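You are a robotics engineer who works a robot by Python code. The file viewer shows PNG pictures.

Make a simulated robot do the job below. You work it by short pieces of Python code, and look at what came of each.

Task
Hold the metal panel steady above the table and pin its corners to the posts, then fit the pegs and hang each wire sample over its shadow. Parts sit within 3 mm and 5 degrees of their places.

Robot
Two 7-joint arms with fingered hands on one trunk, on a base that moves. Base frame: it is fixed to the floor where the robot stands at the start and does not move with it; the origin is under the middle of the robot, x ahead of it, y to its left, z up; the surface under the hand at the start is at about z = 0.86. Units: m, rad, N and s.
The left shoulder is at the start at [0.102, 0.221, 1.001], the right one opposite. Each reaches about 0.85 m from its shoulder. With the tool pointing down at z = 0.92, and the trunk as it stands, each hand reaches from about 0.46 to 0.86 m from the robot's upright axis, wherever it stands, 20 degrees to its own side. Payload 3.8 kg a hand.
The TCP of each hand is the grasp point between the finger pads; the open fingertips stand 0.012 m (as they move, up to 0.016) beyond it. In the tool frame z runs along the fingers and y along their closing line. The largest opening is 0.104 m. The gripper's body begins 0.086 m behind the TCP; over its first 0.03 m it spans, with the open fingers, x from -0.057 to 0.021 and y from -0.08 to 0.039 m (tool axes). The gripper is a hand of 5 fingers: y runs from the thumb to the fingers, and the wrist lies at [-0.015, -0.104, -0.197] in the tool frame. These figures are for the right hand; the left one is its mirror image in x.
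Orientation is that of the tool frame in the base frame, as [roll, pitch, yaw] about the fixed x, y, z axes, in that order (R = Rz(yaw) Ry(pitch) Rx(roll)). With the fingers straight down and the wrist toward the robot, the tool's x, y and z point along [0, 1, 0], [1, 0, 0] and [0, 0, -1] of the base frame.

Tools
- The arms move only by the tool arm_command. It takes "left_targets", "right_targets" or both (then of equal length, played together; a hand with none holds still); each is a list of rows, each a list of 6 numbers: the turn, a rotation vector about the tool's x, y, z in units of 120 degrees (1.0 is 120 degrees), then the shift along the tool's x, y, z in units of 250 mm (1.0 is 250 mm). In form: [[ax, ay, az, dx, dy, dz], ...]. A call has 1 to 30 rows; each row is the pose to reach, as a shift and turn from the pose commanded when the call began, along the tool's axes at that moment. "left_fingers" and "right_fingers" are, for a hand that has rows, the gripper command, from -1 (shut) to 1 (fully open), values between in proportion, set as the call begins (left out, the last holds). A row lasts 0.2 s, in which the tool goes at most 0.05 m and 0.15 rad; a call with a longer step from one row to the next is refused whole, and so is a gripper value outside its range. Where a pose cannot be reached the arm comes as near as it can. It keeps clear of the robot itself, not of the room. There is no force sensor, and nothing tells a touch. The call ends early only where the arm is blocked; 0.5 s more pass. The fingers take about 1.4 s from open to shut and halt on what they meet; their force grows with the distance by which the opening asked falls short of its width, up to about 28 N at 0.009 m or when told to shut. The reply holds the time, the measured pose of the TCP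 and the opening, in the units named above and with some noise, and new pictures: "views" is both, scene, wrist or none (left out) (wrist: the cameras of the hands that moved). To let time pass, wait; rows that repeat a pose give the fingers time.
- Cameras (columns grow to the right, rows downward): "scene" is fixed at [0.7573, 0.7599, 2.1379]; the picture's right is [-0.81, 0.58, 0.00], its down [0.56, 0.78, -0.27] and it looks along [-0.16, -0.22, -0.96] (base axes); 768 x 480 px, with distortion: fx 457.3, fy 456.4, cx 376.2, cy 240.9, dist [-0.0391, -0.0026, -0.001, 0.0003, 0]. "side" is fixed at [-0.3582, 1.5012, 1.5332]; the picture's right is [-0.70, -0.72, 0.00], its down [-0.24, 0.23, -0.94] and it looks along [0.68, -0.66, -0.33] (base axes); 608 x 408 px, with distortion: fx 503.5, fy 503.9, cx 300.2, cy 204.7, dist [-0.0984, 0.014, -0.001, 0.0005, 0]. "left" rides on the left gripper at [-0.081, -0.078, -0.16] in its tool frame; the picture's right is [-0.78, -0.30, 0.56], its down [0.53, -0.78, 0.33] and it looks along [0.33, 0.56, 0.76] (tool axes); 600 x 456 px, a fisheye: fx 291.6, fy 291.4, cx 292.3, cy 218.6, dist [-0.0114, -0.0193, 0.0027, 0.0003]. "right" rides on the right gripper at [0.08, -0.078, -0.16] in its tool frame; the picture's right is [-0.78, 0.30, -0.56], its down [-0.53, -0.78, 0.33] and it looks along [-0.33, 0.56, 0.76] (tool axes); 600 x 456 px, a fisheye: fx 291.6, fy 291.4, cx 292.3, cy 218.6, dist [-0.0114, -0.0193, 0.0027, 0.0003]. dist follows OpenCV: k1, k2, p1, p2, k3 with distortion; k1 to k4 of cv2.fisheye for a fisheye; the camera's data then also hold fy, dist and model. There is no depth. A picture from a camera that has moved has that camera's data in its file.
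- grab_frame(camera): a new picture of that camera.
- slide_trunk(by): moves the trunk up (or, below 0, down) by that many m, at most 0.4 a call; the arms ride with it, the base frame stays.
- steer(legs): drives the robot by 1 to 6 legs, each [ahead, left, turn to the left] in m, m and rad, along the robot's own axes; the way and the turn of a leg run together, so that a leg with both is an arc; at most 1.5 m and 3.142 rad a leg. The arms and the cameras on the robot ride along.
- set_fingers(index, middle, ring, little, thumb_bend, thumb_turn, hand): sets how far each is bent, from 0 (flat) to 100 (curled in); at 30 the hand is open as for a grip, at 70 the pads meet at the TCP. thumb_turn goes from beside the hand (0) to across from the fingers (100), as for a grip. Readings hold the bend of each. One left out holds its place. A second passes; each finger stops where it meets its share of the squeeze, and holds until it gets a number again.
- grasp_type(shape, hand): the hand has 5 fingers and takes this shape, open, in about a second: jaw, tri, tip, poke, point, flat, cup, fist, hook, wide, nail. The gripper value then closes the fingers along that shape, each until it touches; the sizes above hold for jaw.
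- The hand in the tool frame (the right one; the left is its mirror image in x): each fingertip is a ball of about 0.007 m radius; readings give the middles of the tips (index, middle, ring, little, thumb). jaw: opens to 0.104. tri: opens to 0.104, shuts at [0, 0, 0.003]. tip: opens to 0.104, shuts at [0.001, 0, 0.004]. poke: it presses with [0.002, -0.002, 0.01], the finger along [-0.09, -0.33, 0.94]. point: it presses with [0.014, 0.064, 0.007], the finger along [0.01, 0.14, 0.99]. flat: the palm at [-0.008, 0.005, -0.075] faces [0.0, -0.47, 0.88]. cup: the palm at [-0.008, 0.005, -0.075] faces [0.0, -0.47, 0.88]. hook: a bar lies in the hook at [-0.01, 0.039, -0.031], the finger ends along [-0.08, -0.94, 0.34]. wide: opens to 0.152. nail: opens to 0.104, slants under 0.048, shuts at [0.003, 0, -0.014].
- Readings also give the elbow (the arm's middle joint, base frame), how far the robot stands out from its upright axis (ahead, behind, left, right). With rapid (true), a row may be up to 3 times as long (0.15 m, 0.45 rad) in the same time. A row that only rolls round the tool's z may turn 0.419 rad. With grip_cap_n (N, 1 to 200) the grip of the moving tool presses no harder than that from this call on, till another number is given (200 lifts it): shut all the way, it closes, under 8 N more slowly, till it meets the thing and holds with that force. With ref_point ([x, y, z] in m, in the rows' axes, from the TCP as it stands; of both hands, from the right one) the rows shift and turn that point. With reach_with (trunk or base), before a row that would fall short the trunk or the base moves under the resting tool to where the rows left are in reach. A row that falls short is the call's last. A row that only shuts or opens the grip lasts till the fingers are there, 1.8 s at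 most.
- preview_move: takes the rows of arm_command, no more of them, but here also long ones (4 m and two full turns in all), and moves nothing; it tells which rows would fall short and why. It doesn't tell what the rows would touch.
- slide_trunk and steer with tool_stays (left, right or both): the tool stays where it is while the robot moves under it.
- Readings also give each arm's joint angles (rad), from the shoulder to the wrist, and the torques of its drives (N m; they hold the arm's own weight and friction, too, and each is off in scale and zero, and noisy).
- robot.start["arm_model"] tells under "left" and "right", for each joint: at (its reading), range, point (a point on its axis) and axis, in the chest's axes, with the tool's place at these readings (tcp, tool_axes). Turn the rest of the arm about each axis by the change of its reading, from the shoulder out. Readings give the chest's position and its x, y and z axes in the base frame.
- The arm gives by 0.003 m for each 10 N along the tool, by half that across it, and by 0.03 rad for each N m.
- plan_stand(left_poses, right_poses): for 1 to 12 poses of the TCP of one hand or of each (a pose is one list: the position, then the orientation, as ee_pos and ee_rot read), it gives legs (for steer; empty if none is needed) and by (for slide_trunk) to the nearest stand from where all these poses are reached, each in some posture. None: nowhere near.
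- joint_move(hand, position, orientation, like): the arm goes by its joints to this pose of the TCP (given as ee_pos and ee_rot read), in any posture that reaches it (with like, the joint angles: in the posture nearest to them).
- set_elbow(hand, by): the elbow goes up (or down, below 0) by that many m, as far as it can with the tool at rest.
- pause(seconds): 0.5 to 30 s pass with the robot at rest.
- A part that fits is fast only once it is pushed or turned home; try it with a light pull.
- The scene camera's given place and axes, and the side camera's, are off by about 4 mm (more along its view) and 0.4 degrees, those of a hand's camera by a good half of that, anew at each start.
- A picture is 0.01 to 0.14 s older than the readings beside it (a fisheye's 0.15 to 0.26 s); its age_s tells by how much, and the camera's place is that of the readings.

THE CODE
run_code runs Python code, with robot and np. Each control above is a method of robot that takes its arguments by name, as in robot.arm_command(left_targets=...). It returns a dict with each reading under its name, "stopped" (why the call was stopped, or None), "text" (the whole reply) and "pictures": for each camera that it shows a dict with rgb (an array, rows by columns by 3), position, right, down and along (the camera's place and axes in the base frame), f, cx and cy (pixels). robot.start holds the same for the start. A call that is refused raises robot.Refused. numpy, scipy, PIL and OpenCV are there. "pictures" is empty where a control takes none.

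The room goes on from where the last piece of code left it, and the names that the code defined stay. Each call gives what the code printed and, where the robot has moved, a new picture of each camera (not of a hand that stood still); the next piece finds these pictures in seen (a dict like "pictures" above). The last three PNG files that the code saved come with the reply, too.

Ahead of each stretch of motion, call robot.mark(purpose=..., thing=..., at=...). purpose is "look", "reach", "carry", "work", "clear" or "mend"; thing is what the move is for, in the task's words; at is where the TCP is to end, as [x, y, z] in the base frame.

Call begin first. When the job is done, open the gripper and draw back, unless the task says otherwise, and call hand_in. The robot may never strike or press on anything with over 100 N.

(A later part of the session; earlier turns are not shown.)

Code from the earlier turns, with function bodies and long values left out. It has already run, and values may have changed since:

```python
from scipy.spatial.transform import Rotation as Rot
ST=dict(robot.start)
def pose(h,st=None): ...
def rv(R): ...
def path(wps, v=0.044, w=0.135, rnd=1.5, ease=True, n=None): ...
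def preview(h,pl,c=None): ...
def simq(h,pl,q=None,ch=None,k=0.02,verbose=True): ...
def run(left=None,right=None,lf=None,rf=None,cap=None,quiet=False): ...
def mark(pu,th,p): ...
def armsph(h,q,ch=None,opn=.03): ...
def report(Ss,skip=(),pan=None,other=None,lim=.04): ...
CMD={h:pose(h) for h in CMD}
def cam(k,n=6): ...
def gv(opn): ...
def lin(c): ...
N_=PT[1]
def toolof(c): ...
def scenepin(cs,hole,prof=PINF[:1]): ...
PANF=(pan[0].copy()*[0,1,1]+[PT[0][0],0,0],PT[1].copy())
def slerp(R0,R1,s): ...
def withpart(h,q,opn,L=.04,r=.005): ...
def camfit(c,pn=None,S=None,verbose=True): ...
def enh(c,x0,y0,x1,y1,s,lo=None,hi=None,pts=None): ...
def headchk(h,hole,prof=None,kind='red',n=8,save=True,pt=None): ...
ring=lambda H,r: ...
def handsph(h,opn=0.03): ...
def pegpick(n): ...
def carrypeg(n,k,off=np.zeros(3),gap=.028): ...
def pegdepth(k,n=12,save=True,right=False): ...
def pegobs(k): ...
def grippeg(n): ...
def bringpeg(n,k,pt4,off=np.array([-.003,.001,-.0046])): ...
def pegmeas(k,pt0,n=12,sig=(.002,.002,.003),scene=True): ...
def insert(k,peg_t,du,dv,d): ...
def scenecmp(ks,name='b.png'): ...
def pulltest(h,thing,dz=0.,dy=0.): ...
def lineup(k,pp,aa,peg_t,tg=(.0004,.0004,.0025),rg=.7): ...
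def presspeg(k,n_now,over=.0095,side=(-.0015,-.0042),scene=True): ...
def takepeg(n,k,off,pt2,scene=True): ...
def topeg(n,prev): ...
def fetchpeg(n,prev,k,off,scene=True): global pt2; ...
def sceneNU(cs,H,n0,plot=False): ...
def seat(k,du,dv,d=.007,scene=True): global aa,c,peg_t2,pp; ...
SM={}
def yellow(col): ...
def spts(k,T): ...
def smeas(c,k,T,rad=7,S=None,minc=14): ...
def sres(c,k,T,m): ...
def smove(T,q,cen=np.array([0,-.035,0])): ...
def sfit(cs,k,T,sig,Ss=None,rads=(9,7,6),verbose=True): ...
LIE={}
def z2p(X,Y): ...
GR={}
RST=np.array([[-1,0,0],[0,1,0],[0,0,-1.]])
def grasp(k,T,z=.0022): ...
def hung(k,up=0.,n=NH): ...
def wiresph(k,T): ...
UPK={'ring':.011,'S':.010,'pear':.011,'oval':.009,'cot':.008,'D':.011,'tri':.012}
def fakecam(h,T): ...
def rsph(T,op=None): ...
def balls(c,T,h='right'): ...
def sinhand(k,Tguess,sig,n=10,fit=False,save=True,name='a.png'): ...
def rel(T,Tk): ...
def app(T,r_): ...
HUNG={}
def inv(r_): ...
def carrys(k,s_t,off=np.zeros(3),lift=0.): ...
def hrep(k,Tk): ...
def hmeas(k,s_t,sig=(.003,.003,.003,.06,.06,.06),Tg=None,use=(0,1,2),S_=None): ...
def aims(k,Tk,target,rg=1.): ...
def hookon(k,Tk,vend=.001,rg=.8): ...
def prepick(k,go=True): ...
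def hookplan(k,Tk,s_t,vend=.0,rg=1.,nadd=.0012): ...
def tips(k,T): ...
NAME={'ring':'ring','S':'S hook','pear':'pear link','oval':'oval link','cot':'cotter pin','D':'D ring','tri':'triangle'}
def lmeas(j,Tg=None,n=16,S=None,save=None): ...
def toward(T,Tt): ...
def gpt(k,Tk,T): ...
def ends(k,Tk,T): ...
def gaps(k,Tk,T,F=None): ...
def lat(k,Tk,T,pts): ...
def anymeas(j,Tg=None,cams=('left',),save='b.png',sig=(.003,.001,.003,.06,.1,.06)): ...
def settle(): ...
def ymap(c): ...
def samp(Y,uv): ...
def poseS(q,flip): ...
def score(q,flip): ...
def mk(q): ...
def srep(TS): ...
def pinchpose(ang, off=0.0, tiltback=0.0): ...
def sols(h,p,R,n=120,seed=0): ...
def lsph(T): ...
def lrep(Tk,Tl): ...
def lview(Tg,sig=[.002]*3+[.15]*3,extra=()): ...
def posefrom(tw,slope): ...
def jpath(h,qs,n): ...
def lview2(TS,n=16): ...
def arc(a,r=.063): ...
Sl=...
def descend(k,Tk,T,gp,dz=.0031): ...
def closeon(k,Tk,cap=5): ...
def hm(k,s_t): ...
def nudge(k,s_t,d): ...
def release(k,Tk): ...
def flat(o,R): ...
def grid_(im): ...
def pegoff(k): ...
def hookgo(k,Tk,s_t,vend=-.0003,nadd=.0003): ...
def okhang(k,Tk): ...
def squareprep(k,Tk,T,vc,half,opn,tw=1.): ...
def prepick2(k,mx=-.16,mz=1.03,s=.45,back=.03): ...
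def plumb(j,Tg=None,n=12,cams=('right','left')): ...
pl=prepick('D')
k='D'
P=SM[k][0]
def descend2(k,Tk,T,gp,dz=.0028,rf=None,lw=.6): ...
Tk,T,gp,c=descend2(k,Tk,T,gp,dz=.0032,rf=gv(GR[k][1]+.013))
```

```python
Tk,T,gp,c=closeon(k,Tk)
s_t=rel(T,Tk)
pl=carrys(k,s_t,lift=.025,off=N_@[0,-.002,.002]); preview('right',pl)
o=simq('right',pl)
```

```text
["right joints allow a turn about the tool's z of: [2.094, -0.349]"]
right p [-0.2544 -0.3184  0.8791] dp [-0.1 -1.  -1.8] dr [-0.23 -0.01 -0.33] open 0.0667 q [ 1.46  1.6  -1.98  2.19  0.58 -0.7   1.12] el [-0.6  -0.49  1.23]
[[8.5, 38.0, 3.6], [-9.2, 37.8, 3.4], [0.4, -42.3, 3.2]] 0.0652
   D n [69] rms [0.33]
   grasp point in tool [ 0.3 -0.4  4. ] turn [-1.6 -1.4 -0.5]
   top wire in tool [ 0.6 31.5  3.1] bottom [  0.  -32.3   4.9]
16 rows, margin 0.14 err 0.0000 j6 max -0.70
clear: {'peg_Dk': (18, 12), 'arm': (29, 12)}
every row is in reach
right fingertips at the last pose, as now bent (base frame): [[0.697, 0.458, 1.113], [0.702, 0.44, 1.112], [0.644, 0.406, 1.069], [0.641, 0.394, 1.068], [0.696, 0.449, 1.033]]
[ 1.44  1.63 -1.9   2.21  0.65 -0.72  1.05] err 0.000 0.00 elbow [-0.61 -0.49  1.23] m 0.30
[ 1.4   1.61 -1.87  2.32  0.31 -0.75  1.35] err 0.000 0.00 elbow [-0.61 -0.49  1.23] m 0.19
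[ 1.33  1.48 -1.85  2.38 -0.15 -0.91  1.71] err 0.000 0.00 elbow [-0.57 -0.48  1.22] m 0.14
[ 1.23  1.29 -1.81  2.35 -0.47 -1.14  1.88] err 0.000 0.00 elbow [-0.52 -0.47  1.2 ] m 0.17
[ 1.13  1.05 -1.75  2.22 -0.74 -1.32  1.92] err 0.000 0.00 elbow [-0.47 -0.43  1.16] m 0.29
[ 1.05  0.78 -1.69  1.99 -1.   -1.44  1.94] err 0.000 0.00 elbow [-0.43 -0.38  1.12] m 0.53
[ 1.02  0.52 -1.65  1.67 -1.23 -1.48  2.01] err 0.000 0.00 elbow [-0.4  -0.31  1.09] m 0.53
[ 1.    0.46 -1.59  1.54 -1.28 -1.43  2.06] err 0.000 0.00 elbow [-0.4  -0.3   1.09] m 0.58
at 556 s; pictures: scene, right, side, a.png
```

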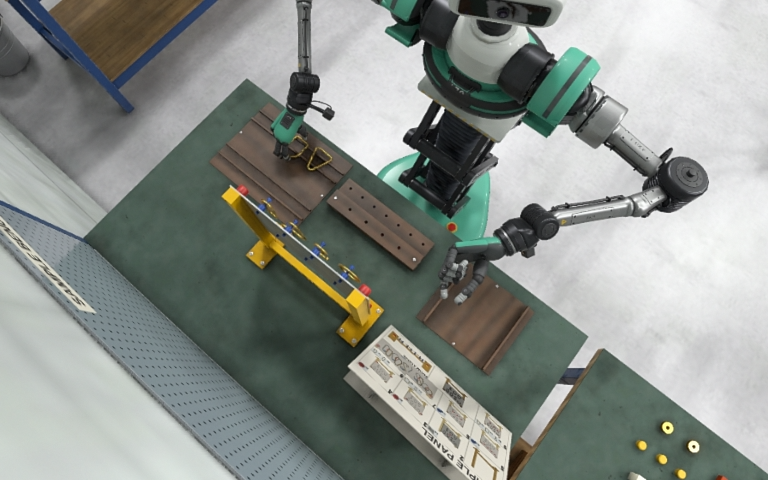

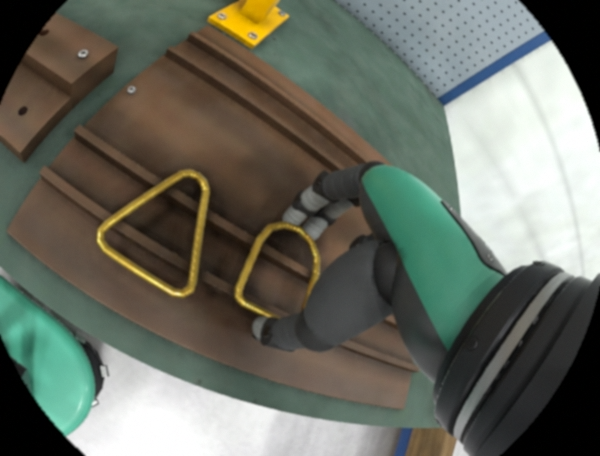

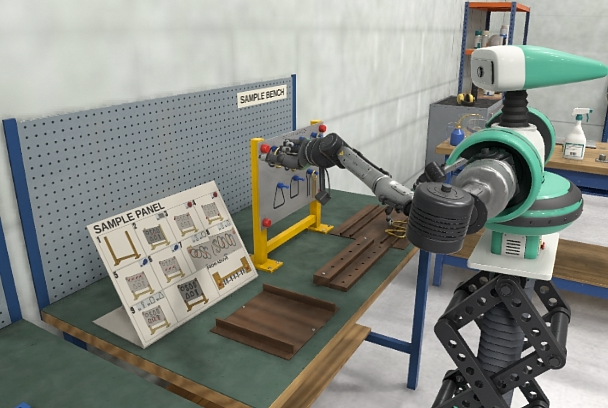

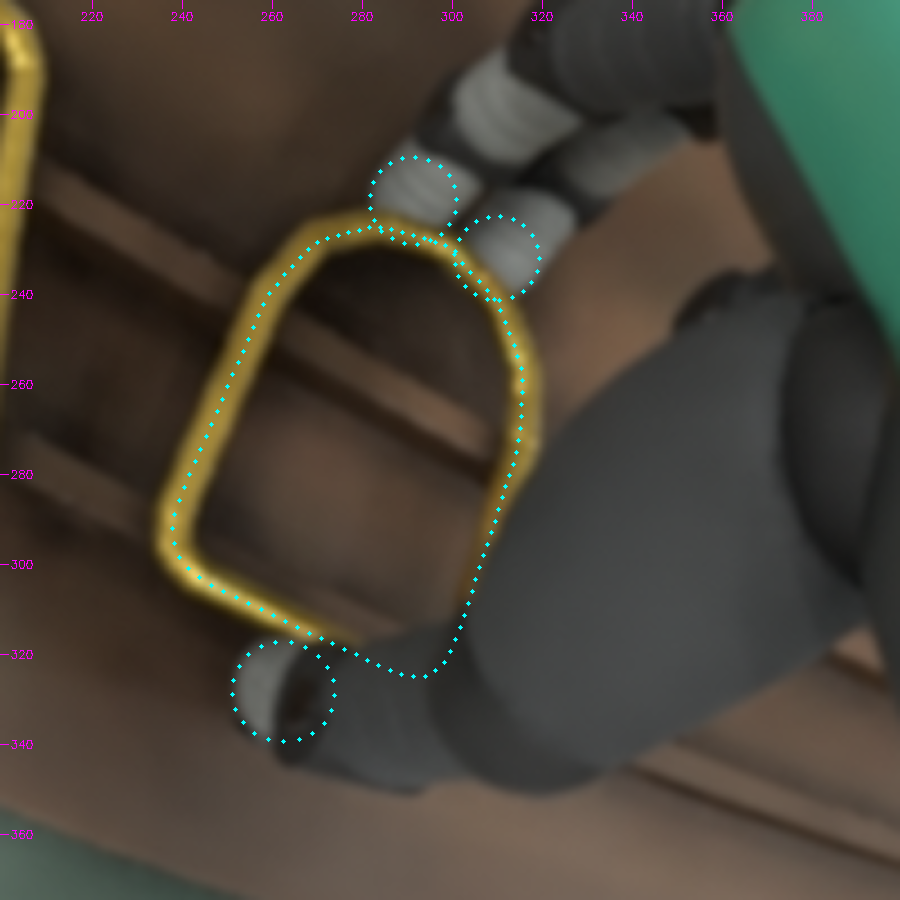

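```python
Tk,T,gp,c=sinhand(k,LIE[k],[.004,.004,.002,1e-4,1e-4,.06],save=False)
s_t=rel(T,Tk)
pl=carrys(k,s_t,lift=.025,off=N_@[0,-.002,.002])
mark('carry','wire sample (%s)'%NAME[k],app(hung(k),inv(s_t))[0])
run(right=pl); settle()
Tk,T,s_t=hm(k,s_t); ends(k,Tk,T); print(np.round(np.array(ST['right_fingertips'])[[0,1,4]]*1e3,1).tolist(),ST['right_opening'])
lag=pose('right')[0]-CMD['right'][0]-np.array([-.0003,0,.0004]); print(np.round(lag*1e3,1))
pl=hookplan(k,(Tk[0]-.75*lag,Tk[1]),s_t,vend=-.0003,nadd=.0003)
def nearhung(pl,opns):
    o=simq('right',pl,verbose=False)
    for j in HUNG:
        Wj=wiresph(j,HUNG[j])
        for opn in opns:
            ds=[]
            for q in o:
                S=armsph('right',q[:7],opn=opn); d=np.linalg.norm(S[:,None,:3]-Wj[None,:,:3],axis=2)-S[:,None,3]-Wj[None,:,3]; ds.append(d.min())
            if min(ds)<.03: print(j,round(opn,3),np.round(np.array(ds)*1e3,0))
nearhung(pl,(GR[k][1],GR[k][1]+.014))
```

```text
D n [71] rms [0.36]
   grasp point in tool [ 1.3 -1.6  1.5] turn [-0.1  0.1  0.3]
16 rows, margin 0.13 err 0.0000 j6 max -0.70
clear: {'peg_Dk': (18, 12), 'arm': (27, 12)}
["right joints allow a turn about the tool's z of: [1.92, -5.236]"]
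right p [-0.0536 -0.002   1.0749] dp [ 0.6  0.6 -1. ] dr [-0.07 -0.11 -0.05] open 0.0651 q [ 1.29  0.38 -1.97  1.5  -1.01 -1.68  2.15] el [-0.36 -0.28  1.14]
  cam: pan 123 0.31 frame 38 0.61 [ 0.7 -1.7  1.7 -0.8  0.4  1.7]
   D n [73] rms [0.36]
   top off (u,v,n) [-1.  10.8 49.3] turn (u,v,n) [ 1.3 -1.1  0. ]
   D n [70, 56] rms [0.36, 0.26]
   top off (u,v,n) [-0.9 11.2 48.6] turn (u,v,n) [ 1.4 -1.8  0.4]
   in hand [ 0.7 27.1  1.3] [-1.3 -1.5 -0. ]
   top wire in tool [ 0.7 30.7  1.2] bottom [  0.7 -33.2   2.7]
[[8.5, 38.0, 3.6], [-8.3, 37.4, 4.8], [0.4, -42.3, 3.2]] 0.0651
[ 0.8  0.8 -1.7]
5 rows, margin 0.38 err 0.0000 q end [ 1.16  0.38 -1.8   1.39 -1.13 -1.5   2.19]
clear: {'peg_Dk': (0, 4), 'peg_D': (3, 4), 'arm': (10, 2), 'panel': (14, 3), 'trayR': (20, 4)}
  tip 0 [-8.3  9.4 18.4]
  tip 1 [ 8.4  8.7 16.8]
  tip 4 [ -0.2 -70.9  20.5]
S 0.069 [26. 20. 17. 20. 22.]
S 0.083 [22. 16. 14. 17. 18.]
pear 0.069 [23. 16. 10. 14. 16.]
pear 0.083 [19. 12.  7. 10. 12.]
at 561 s; pictures: scene, right, side, a.png
```

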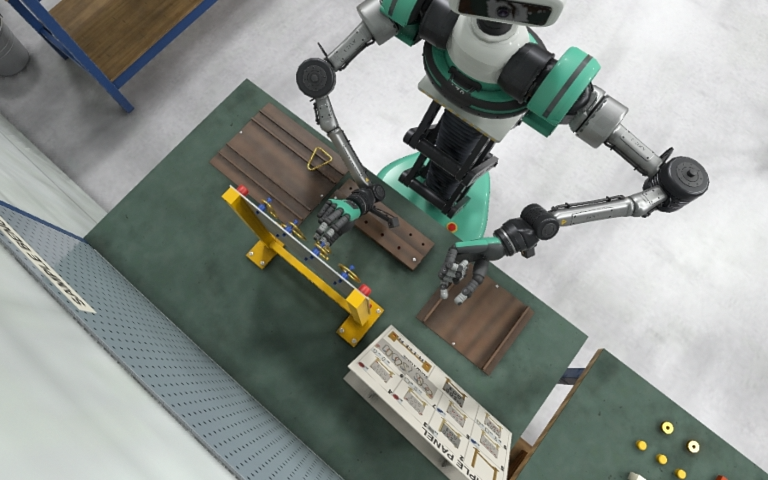

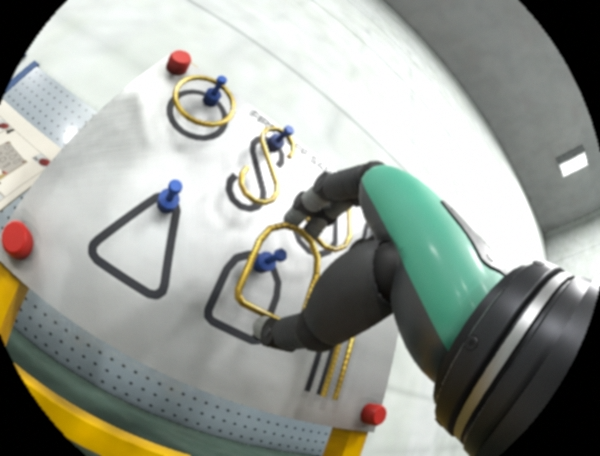

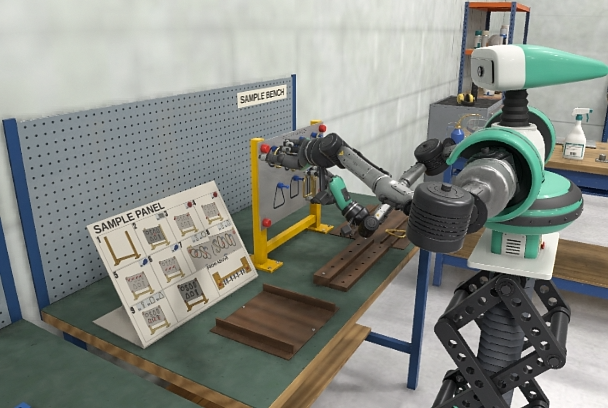

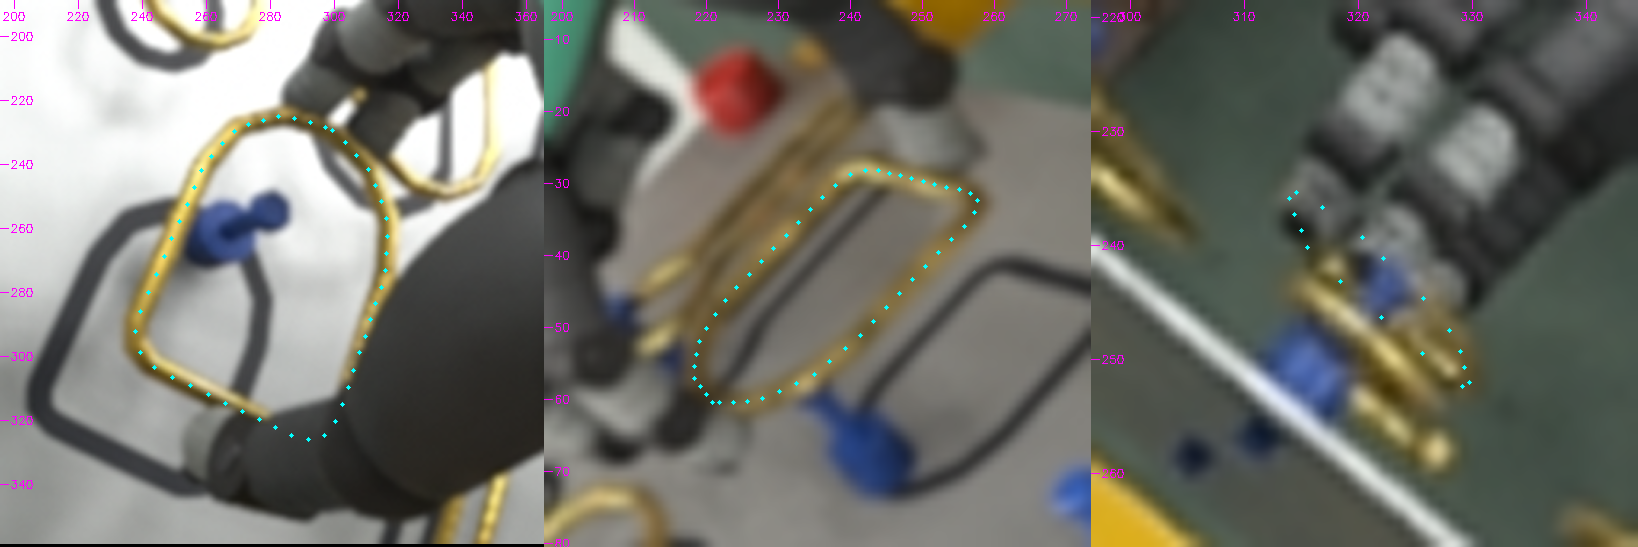

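```python
Tk,T,s_t=hookgo(k,Tk,s_t,vend=.0001,nadd=.0012); print(okhang(k,Tk))
```

```text
5 rows, margin 0.38 err 0.0000 q end [ 1.16  0.39 -1.8   1.39 -1.13 -1.5   2.19]
clear: {'peg_Dk': (1, 4), 'peg_D': (4, 4), 'arm': (11, 2), 'panel': (15, 3), 'trayR': (20, 4)}
  tip 0 [-8.3  9.8 19.3]
  tip 1 [ 8.4  9.1 17.7]
  tip 4 [ -0.2 -70.5  21.4]
["right joints allow a turn about the tool's z of: [1.745, -5.411]"]
right p [-0.0289 -0.003   1.0617] dp [-1.  -0.1 -1.9] dr [ 0.01 -0.14 -0.15] open 0.065 q [ 1.27  0.35 -1.96  1.39 -1.   -1.59  2.24] el [-0.36 -0.27  1.14]
  cam: pan 122 0.43 frame 47 0.59 [-0.8 -1.3  1.8 -1.1  2.   2.7]
   D n [68] rms [0.34]
   top off (u,v,n) [-0.4 -1.6 23.5] turn (u,v,n) [ 0.9  0.5 -0.2]
   D n [66, 74] rms [0.38, 0.2]
   top off (u,v,n) [-0.5 -1.5 22.8] turn (u,v,n) [-0.  -0.8  0.1]
   in hand [ 1.  27.1  1.1] [-1.4 -2.4 -0.2]
  tip 0 [-8.   9.4 20.2] gap to collar 2.3
  tip 1 [ 9.6  9.4 19.4] gap to collar 2.2
  tip 4 [ -0.1 -70.9  22.4] gap to collar 56.7
False
at 562 s; pictures: scene, right, side, a.png
```

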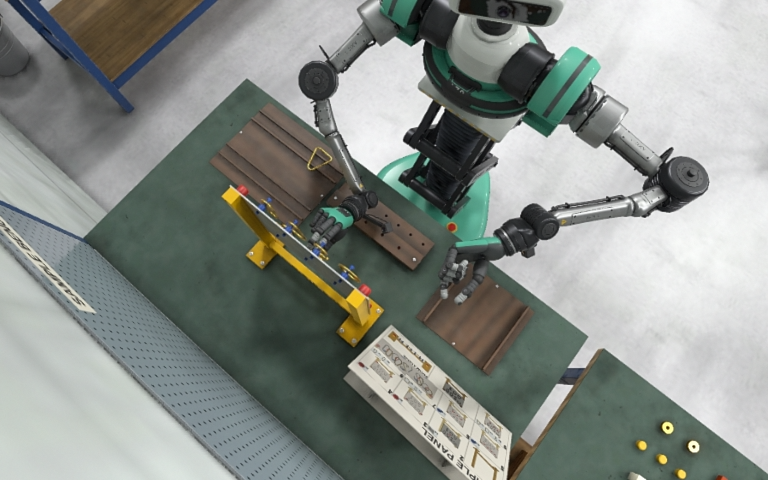

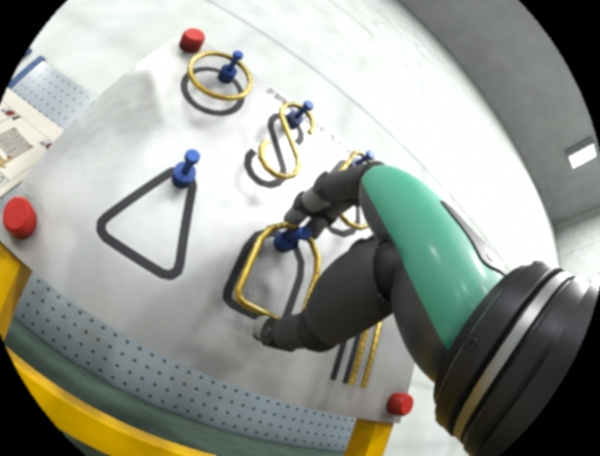

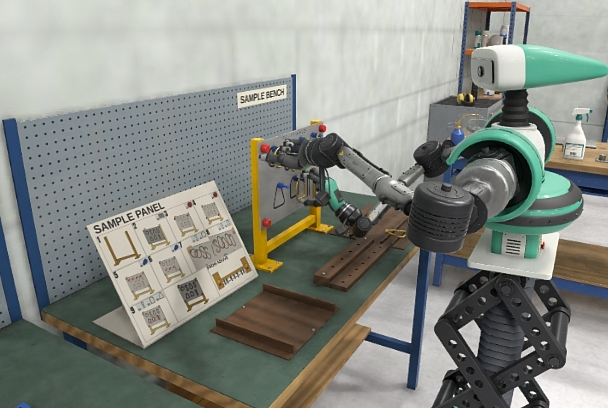

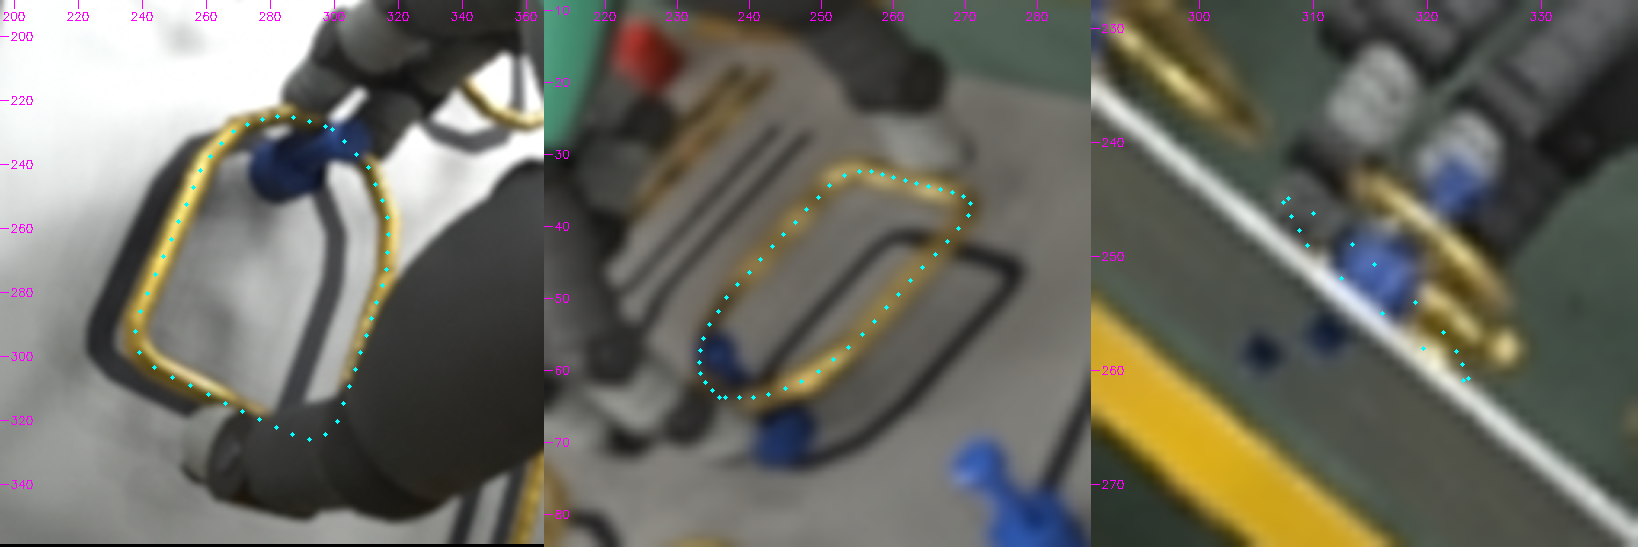

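```python
Tk,T,s_t=nudge(k,s_t,[.3,.4,-1.2]); print(okhang(k,Tk))
```

```text
["right joints allow a turn about the tool's z of: [1.92, -5.411]"]
  cam: pan 120 0.48 frame 47 0.68 [ 0.  -2.6  1.   0.3  1.5  2.3]
   D n [67] rms [0.33]
   top off (u,v,n) [ 0.3 -1.3 22.7] turn (u,v,n) [ 0.5  0.8 -0.4]
   D n [66, 74] rms [0.38, 0.17]
   top off (u,v,n) [ 0.3 -1.1 21.9] turn (u,v,n) [-0.3 -0.6 -0.1]
   in hand [ 0.8 27.   1.2] [-1.2 -2.1  0. ]
  tip 0 [-7.4  9.9 19.5] gap to collar 1.6
  tip 1 [10.2  9.1 18.3] gap to collar 1.5
  tip 4 [  0.6 -70.4  21.7] gap to collar 56.2
True
at 564 s; pictures: scene, side, a.png
```

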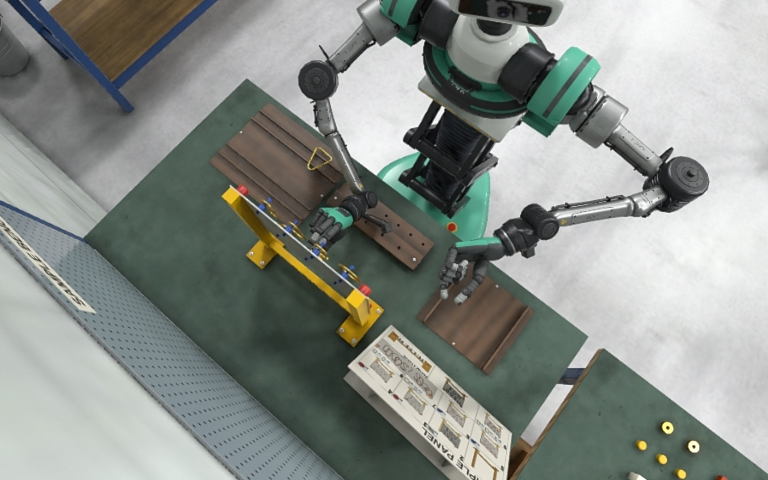

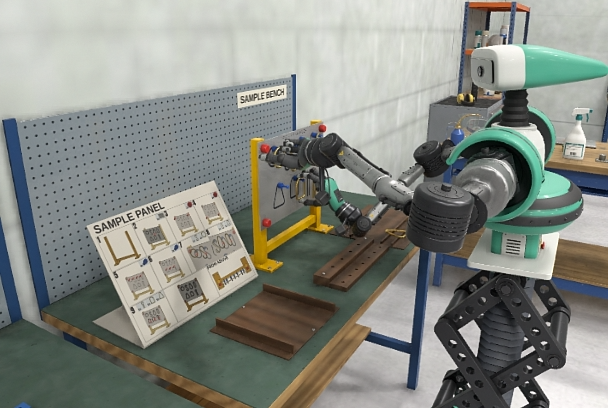

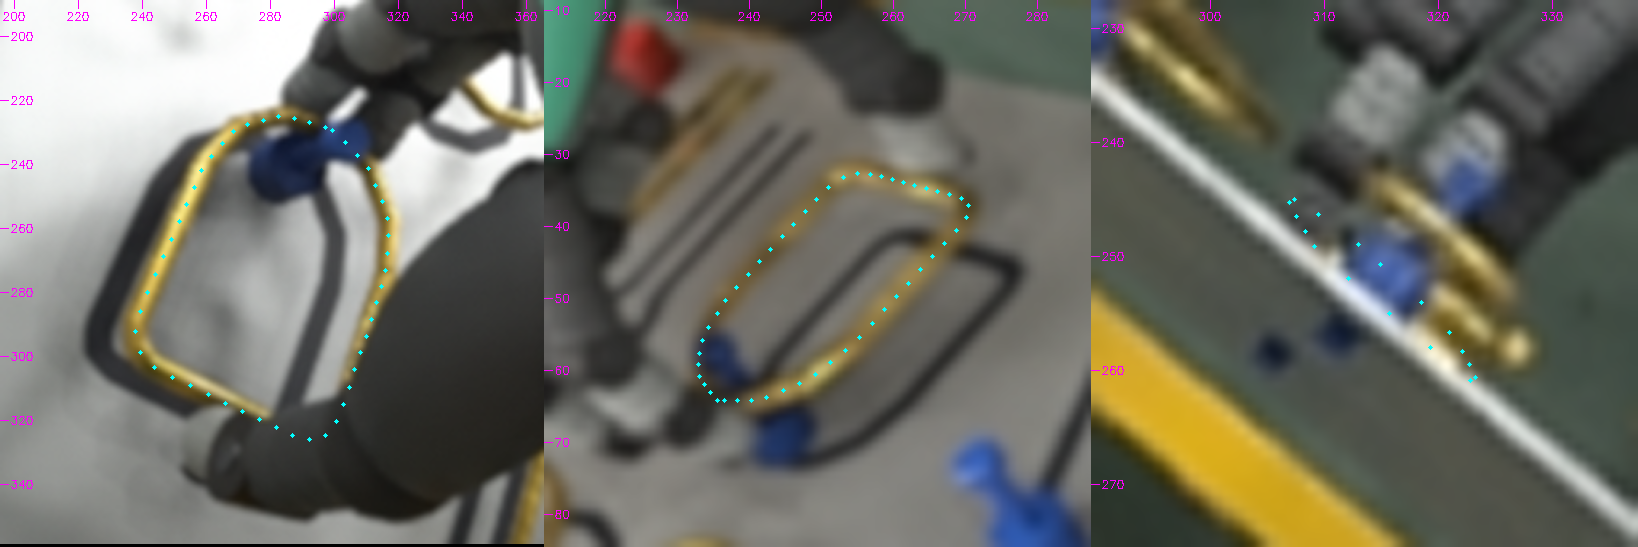

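```python
Tk,T=release(k,Tk); Tk=plumb(k)
```

```text
["right joints allow a turn about the tool's z of: [1.92, -5.411]"]
  cam: pan 124 0.42 frame 47 0.67 [ 0.1 -2.5  1.2  0.4  1.5  2.5]
   D n [71] rms [0.21]
   top off (u,v,n) [-0.1 -1.2 21.1] turn (u,v,n) [ 0.6 -0.4  0.4]
   D n [71, 84] rms [0.24, 0.22]
   top off (u,v,n) [-0.3 -1.4 21.3] turn (u,v,n) [-0.1 -0.5  0.4]
   tip-wire gaps [7.9, 8.4, 7.2]
   D n [71] rms [0.22]
   top off (u,v,n) [-0.2 -1.4 21.3] turn (u,v,n) [ 0.1 -0.2  0.3]
   D n [71, 84] rms [0.24, 0.22]
   top off (u,v,n) [-0.3 -1.4 21.3] turn (u,v,n) [-0.1 -0.5  0.4]
at 566 s; pictures: scene, right, side, a.png
```

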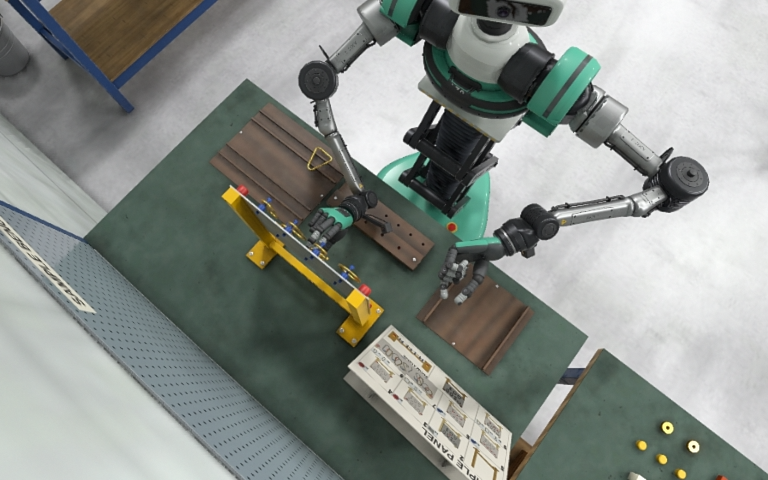

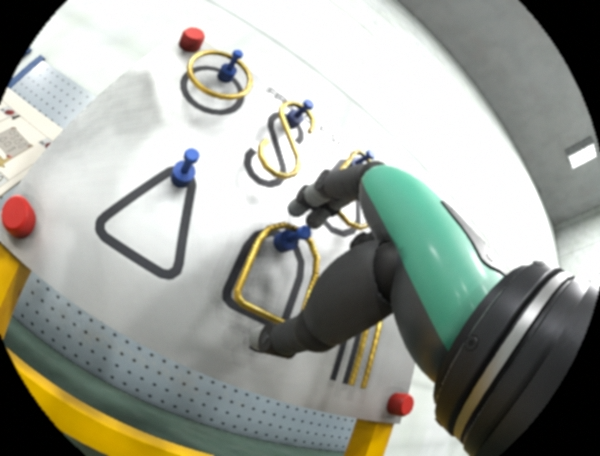

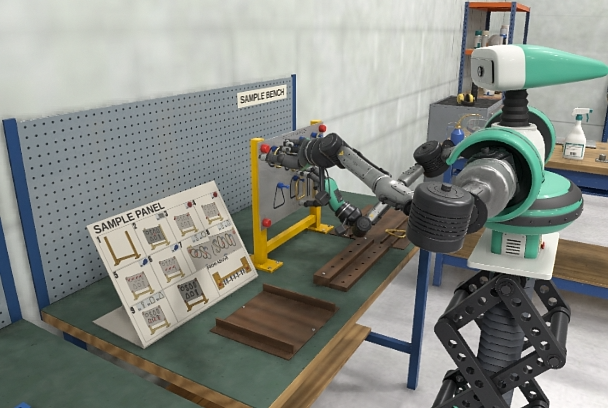

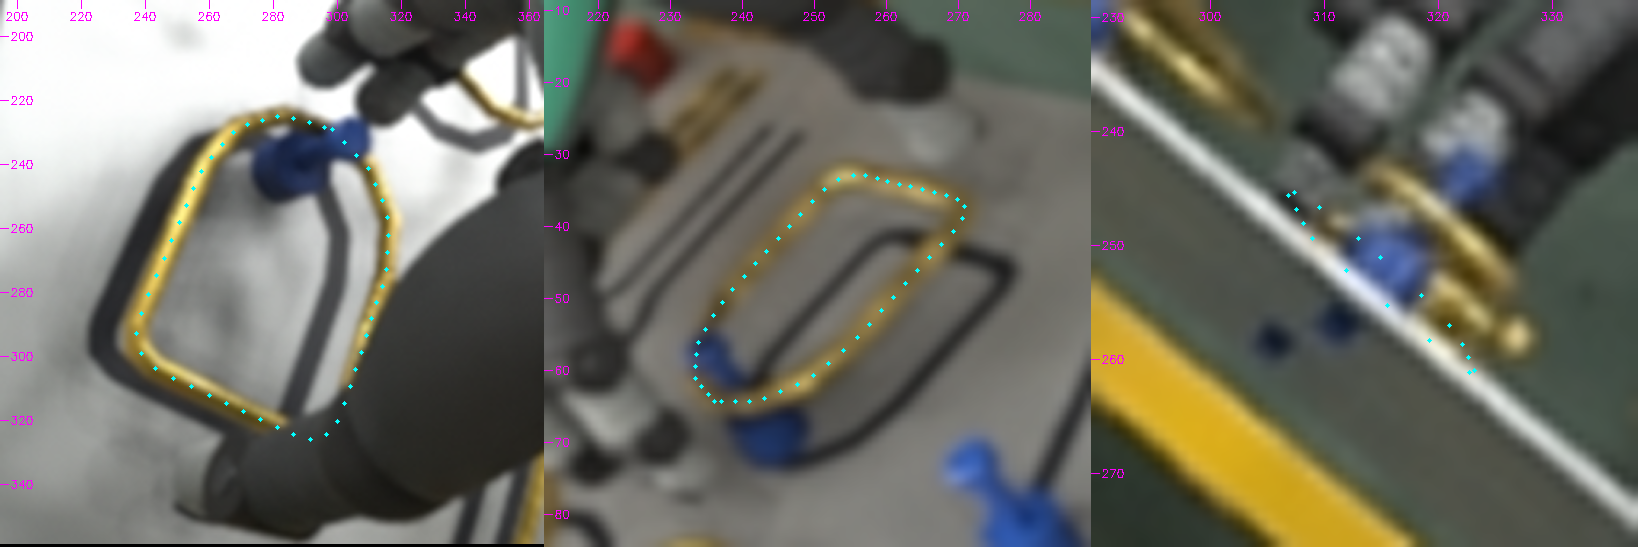

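```python
HUNG['D']=Tk
def prepick3(k,m,s=.45,back=.055):
    p,R=CMD['right']; g,Rg=grasp(k,LIE[k]); pre=g+[0,0,.04]
    b=p+N_[:,2]*back
    return path([(p,R),(p+N_[:,2]*.02,R,.018),(b,R,.03),(np.array(m),slerp(R,Rg,s)),(g+[0,0,.065],Rg),(pre,Rg,.03)])
oth=np.vstack([Sl]+[wiresph(j,HUNG[j]) for j in HUNG])
for m,s in (([-.16,-.11,1.03],.45),([-.13,-.13,1.02],.55),([-.12,-.14,1.0],.65),([-.13,-.16,1.0],.7),([-.14,-.18,.99],.75)):
    pl=prepick3('tri',m,s); o=simq('right',pl,verbose=False); print(m,s,len(pl),'margin %.2f end %.2f err %.4f'%(o[:,12].min(),o[-1,12],o[:,7].max()))
    report([armsph('right',q[:7],opn=.086) for q in o[2:]],pan=PANF,other=oth,lim=.04)
P=SM['tri'][0]; print(np.round(P[::3]*1e3,1).tolist())
```

```text
[-0.16, -0.11, 1.03] 0.45 17 margin 0.04 end 0.14 err 0.0000
clear: {'board': (28, 14), 'peg_Dk': (29, 0), 'trayR': (34, 0), 'trayB': (37, 0), 'arm': (39, 0)}
[-0.13, -0.13, 1.02] 0.55 17 margin 0.09 end 0.14 err 0.0000
clear: {'board': (28, 14), 'peg_Dk': (29, 0), 'trayR': (34, 0), 'trayB': (37, 0), 'arm': (39, 0)}
[-0.12, -0.14, 1.0] 0.65 17 margin 0.11 end 0.14 err 0.0000
clear: {'board': (28, 14), 'peg_Dk': (29, 0), 'peg_cotk': (34, 4), 'trayR': (34, 0), 'trayB': (37, 0), 'arm': (39, 0)}
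[-0.13, -0.16, 1.0] 0.7 17 margin 0.11 end 0.14 err 0.0000
clear: {'board': (28, 14), 'peg_Dk': (29, 0), 'trayR': (35, 0), 'peg_cotk': (36, 4), 'trayB': (37, 0), 'arm': (39, 0)}
[-0.14, -0.18, 0.99] 0.75 17 margin 0.12 end 0.14 err 0.0000
clear: {'board': (28, 14), 'peg_Dk': (30, 0), 'trayR': (35, 0), 'trayB': (37, 0), 'peg_cotk': (39, 3), 'arm': (39, 0)}
[[0.0, 6.0], [5.5, 3.6], [9.7, -0.6], [11.9, -6.1], [13.9, -11.8], [16.0, -17.4], [18.0, -23.1], [20.1, -28.7], [22.1, -34.4], [24.1, -40.1], [26.2, -45.7], [28.2, -51.4], [29.5, -57.2], [27.5, -62.7], [22.0, -65.0], [16.0, -65.3], [10.0, -65.4], [4.0, -65.3], [-2.0, -65.3], [-8.0, -65.3], [-14.0, -65.4], [-20.0, -65.2], [-25.8, -63.8], [-29.2, -59.2], [-28.8, -53.3], [-26.9, -47.6], [-24.8, -42.0], [-22.8, -36.3], [-20.7, -30.6], [-18.7, -25.0], [-16.6, -19.3], [-14.5, -13.7], [-12.6, -8.0], [-10.6, -2.3], [-7.2, 2.6], [-1.8, 5.2]]
at 566 s; pictures: none, as the robot has not moved
```

```python
k='tri'
pl=prepick3(k,[-.14,-.17,1.0],.72); o=simq('right',pl,verbose=False); print(o[:,12].min()); preview('right',pl)
mark('reach','wire sample (%s)'%NAME[k],grasp(k,LIE[k])[0])
run(right=pl); settle()
Tk,T,gp,c=sinhand(k,LIE[k],[.004,.004,.003,1e-4,1e-4,.06],n=6)
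```

```text
0.11107209659958883
every row is in reach
right fingertips at the last pose, as now bent (base frame): [[0.604, 0.184, 0.915], [0.608, 0.167, 0.915], [0.559, 0.138, 0.975], [0.56, 0.127, 0.981], [0.512, 0.153, 0.916]]
["right joints allow a turn about the tool's z of: [1.92, -4.014]"]
right p [-0.2634 -0.2394  0.9199] dp [ 0.4 -1.7  0.8] dr [ 0.18 -0.11 -0.01] open 0.0821 q [ 1.55  1.49 -1.98  2.37  0.55 -0.97  1.3 ] el [-0.57 -0.48  1.23]
   tri n [89] rms [0.21]
   grasp point in tool [ 1.6 -1.8 42.9] turn [ 0.  -0.2 -0.3]
at 570 s; pictures: scene, right, side, a.png
```

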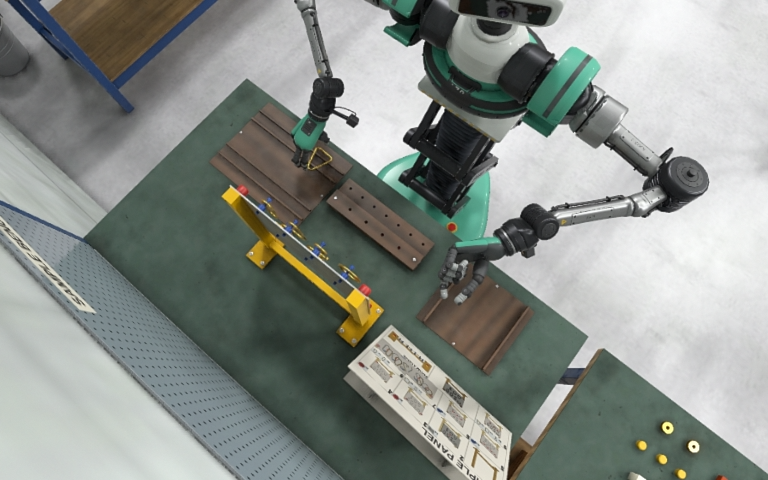

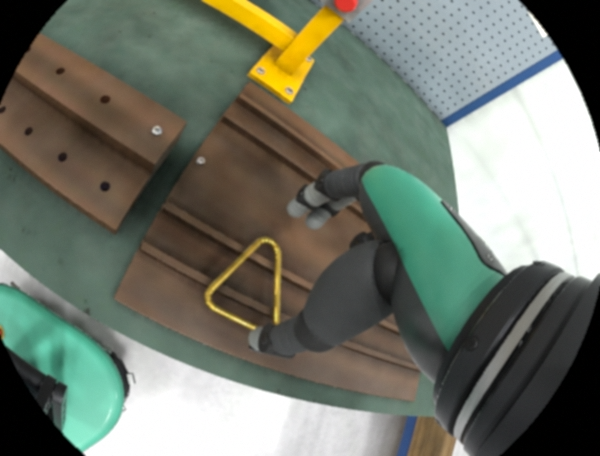

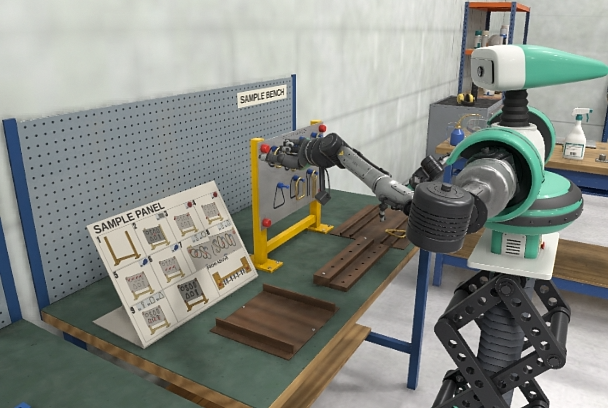

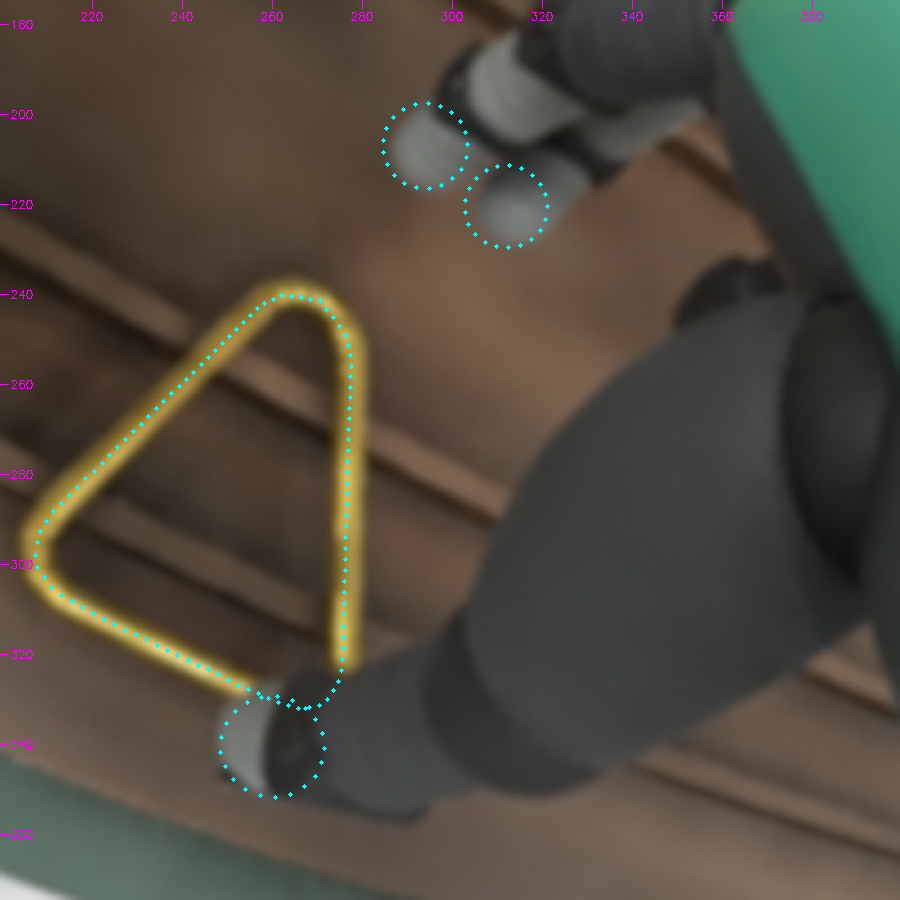

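```python
Tk,T,gp,c=descend2(k,Tk,T,gp,dz=.0036,rf=gv(GR[k][1]+.015),lw=.4)
print(np.round(np.array(ST['right_fingertips'])[[0,1,4]]*1e3,1).tolist(),ST['right_opening'])
```

```text
to [-0.2656 -0.2367  0.8797]
["right joints allow a turn about the tool's z of: [1.92, -0.524]"]
right p [-0.2657 -0.2364  0.8788] dp [-0.1  0.4 -0.9] dr [0.25 0.07 0.08] open 0.0876 q [ 1.45  1.42 -2.02  2.3   0.41 -0.91  1.4 ] el [-0.56 -0.48  1.22]
   tri n [77] rms [0.28]
   grasp point in tool [-0.2 -0.4  1.9] turn [-0.1 -0.2  0.3]
   top wire in tool [-0.4 33.6  1.9] bottom [  0.  -34.4   2. ]
[[9.0, 50.5, 3.6], [-8.5, 51.4, 3.5], [0.3, -52.8, 2.9]] 0.0876
at 572 s; pictures: scene, right, side, a.png
```

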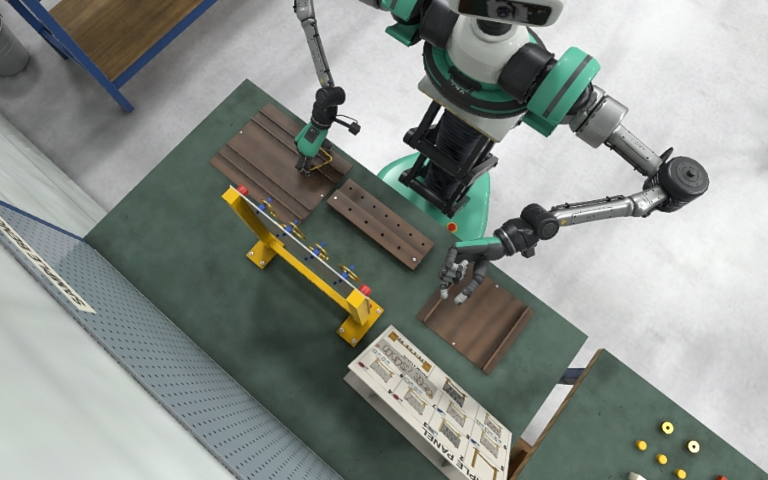

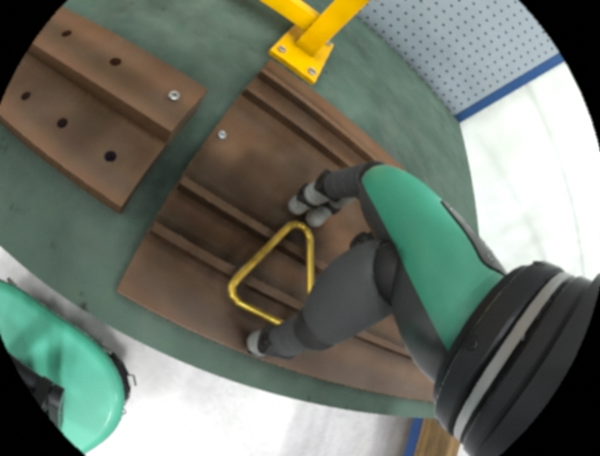

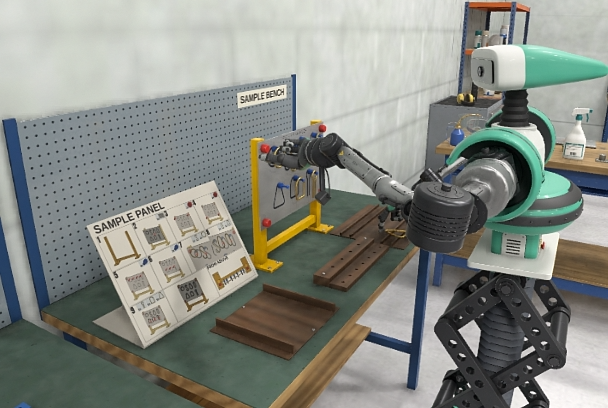

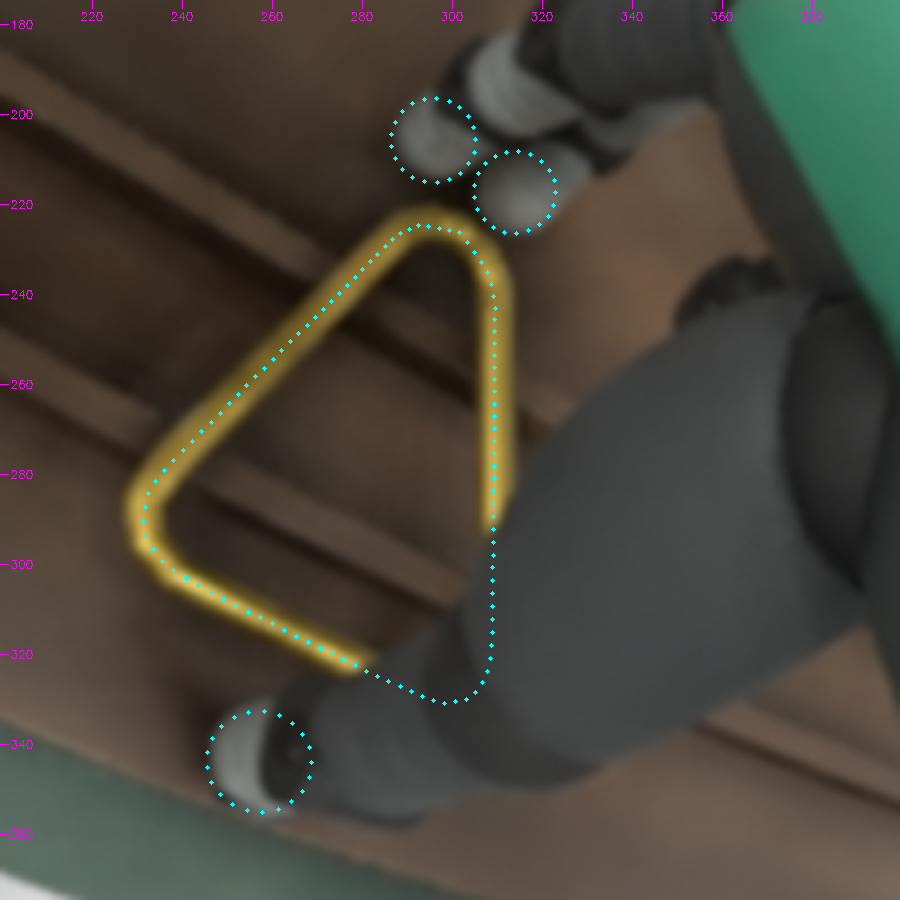

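```python
Tk,T,gp,c=closeon(k,Tk)
Tk,T,gp,c=sinhand(k,Tk if False else LIE[k],[.004,.004,.002,1e-4,1e-4,.06],save=False); ends(k,Tk,T)
s_t=rel(T,Tk)
def carry2(k,s_t,m,s,off,lift=.025):
    p,R=CMD['right']; pre,Rp_=app(hung(k,UPK[k],.05),inv(s_t)); pre=pre+off
    return path([(p,R),(p+[0,0,lift],R,.015),(np.array(m),slerp(R,Rp_,s)),(pre+N_[:,2]*.025,Rp_),(pre,Rp_,.025)])
oth=np.vstack([Sl]+[wiresph(j,HUNG[j]) for j in HUNG])
for m,s in (([-.15,-.06,1.02],.6),([-.14,-.12,.99],.35),([-.13,-.10,1.0],.45),([-.14,-.16,.97],.25),([-.13,-.08,1.01],.55)):
    pl=carry2(k,s_t,m,s,N_@[0,-.002,.002]); o=simq('right',pl,verbose=False); print(m,s,len(pl),'margin %.2f end %.2f err %.4f'%(o[:,12].min(),o[-1,12],o[:,7].max()),np.round(o[-1,:7],2))
    report([np.r_[armsph('right',q[:7],opn=GR[k][1]),wiresph(k,app(pl_,s_t))] for q,pl_ in list(zip(o,pl))[3:]],pan=PANF,other=oth,lim=.04)
```

```text
["right joints allow a turn about the tool's z of: [1.92, -0.524]"]
right p [-0.2657 -0.2363  0.8788] dp [-0.1  0.5 -0.9] dr [0.25 0.07 0.08] open 0.0676 q [ 1.45  1.42 -2.02  2.3   0.41 -0.91  1.4 ] el [-0.56 -0.48  1.22]
[[8.6, 42.9, 4.0], [-8.7, 40.9, 3.4], [0.1, -41.8, 3.3]] 0.0672
   tri n [75] rms [0.22]
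   grasp point in tool [ 0.6  0.3 -0.1] turn [-0.4 -1.3  0.3]
   top wire in tool [ 0.4 34.3 -0.4] bottom [  0.8 -33.6   0.1]
   tri n [75] rms [0.22]
   grasp point in tool [ 1.  -0.1 -1.1] turn [-0.1 -0.2  0.4]
   top wire in tool [ 0.7 33.9 -1.1] bottom [  1.2 -34.1  -1. ]
[-0.15, -0.06, 1.02] 0.6 16 margin 0.09 end 0.53 err 0.0000 [ 1.02  0.15 -1.62  1.26 -1.27 -1.47  2.02]
clear: {'peg_trik': (15, 12), 'trayR': (27, 12), 'board': (31, 0), 'peg_tri': (31, 12), 'arm': (34, 12), 'trayB': (39, 11), 'panel': (40, 12)}
[-0.14, -0.12, 0.99] 0.35 17 margin 0.15 end 0.53 err 0.0000 [ 1.02  0.15 -1.63  1.26 -1.26 -1.48  2.02]
clear: {'peg_trik': (15, 13), 'trayR': (27, 13), 'peg_tri': (31, 13), 'board': (33, 0), 'arm': (34, 13), 'trayB': (39, 12), 'panel': (40, 13)}
[-0.13, -0.1, 1.0] 0.45 16 margin 0.14 end 0.53 err 0.0000 [ 1.02  0.15 -1.63  1.26 -1.26 -1.48  2.02]
clear: {'peg_trik': (15, 12), 'trayR': (27, 12), 'peg_tri': (31, 12), 'board': (33, 0), 'arm': (34, 12), 'peg_Dk': (38, 8), 'trayB': (39, 11), 'panel': (40, 12)}
[-0.14, -0.16, 0.97] 0.25 17 margin 0.17 end 0.53 err 0.0000 [ 1.02  0.15 -1.62  1.26 -1.27 -1.47  2.01]
clear: {'peg_trik': (15, 13), 'trayR': (27, 13), 'peg_tri': (31, 13), 'board': (33, 0), 'arm': (34, 13), 'peg_Dk': (37, 9), 'trayB': (39, 12), 'panel': (40, 13)}
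[-0.13, -0.08, 1.01] 0.55 16 margin 0.12 end 0.53 err 0.0000 [ 1.02  0.15 -1.62  1.26 -1.27 -1.47  2.01]
clear: {'peg_trik': (15, 12), 'trayR': (27, 12), 'board': (30, 0), 'peg_tri': (31, 12), 'arm': (34, 12), 'trayB': (39, 11), 'panel': (40, 12)}
at 574 s; pictures: scene, right, side, a.png
```

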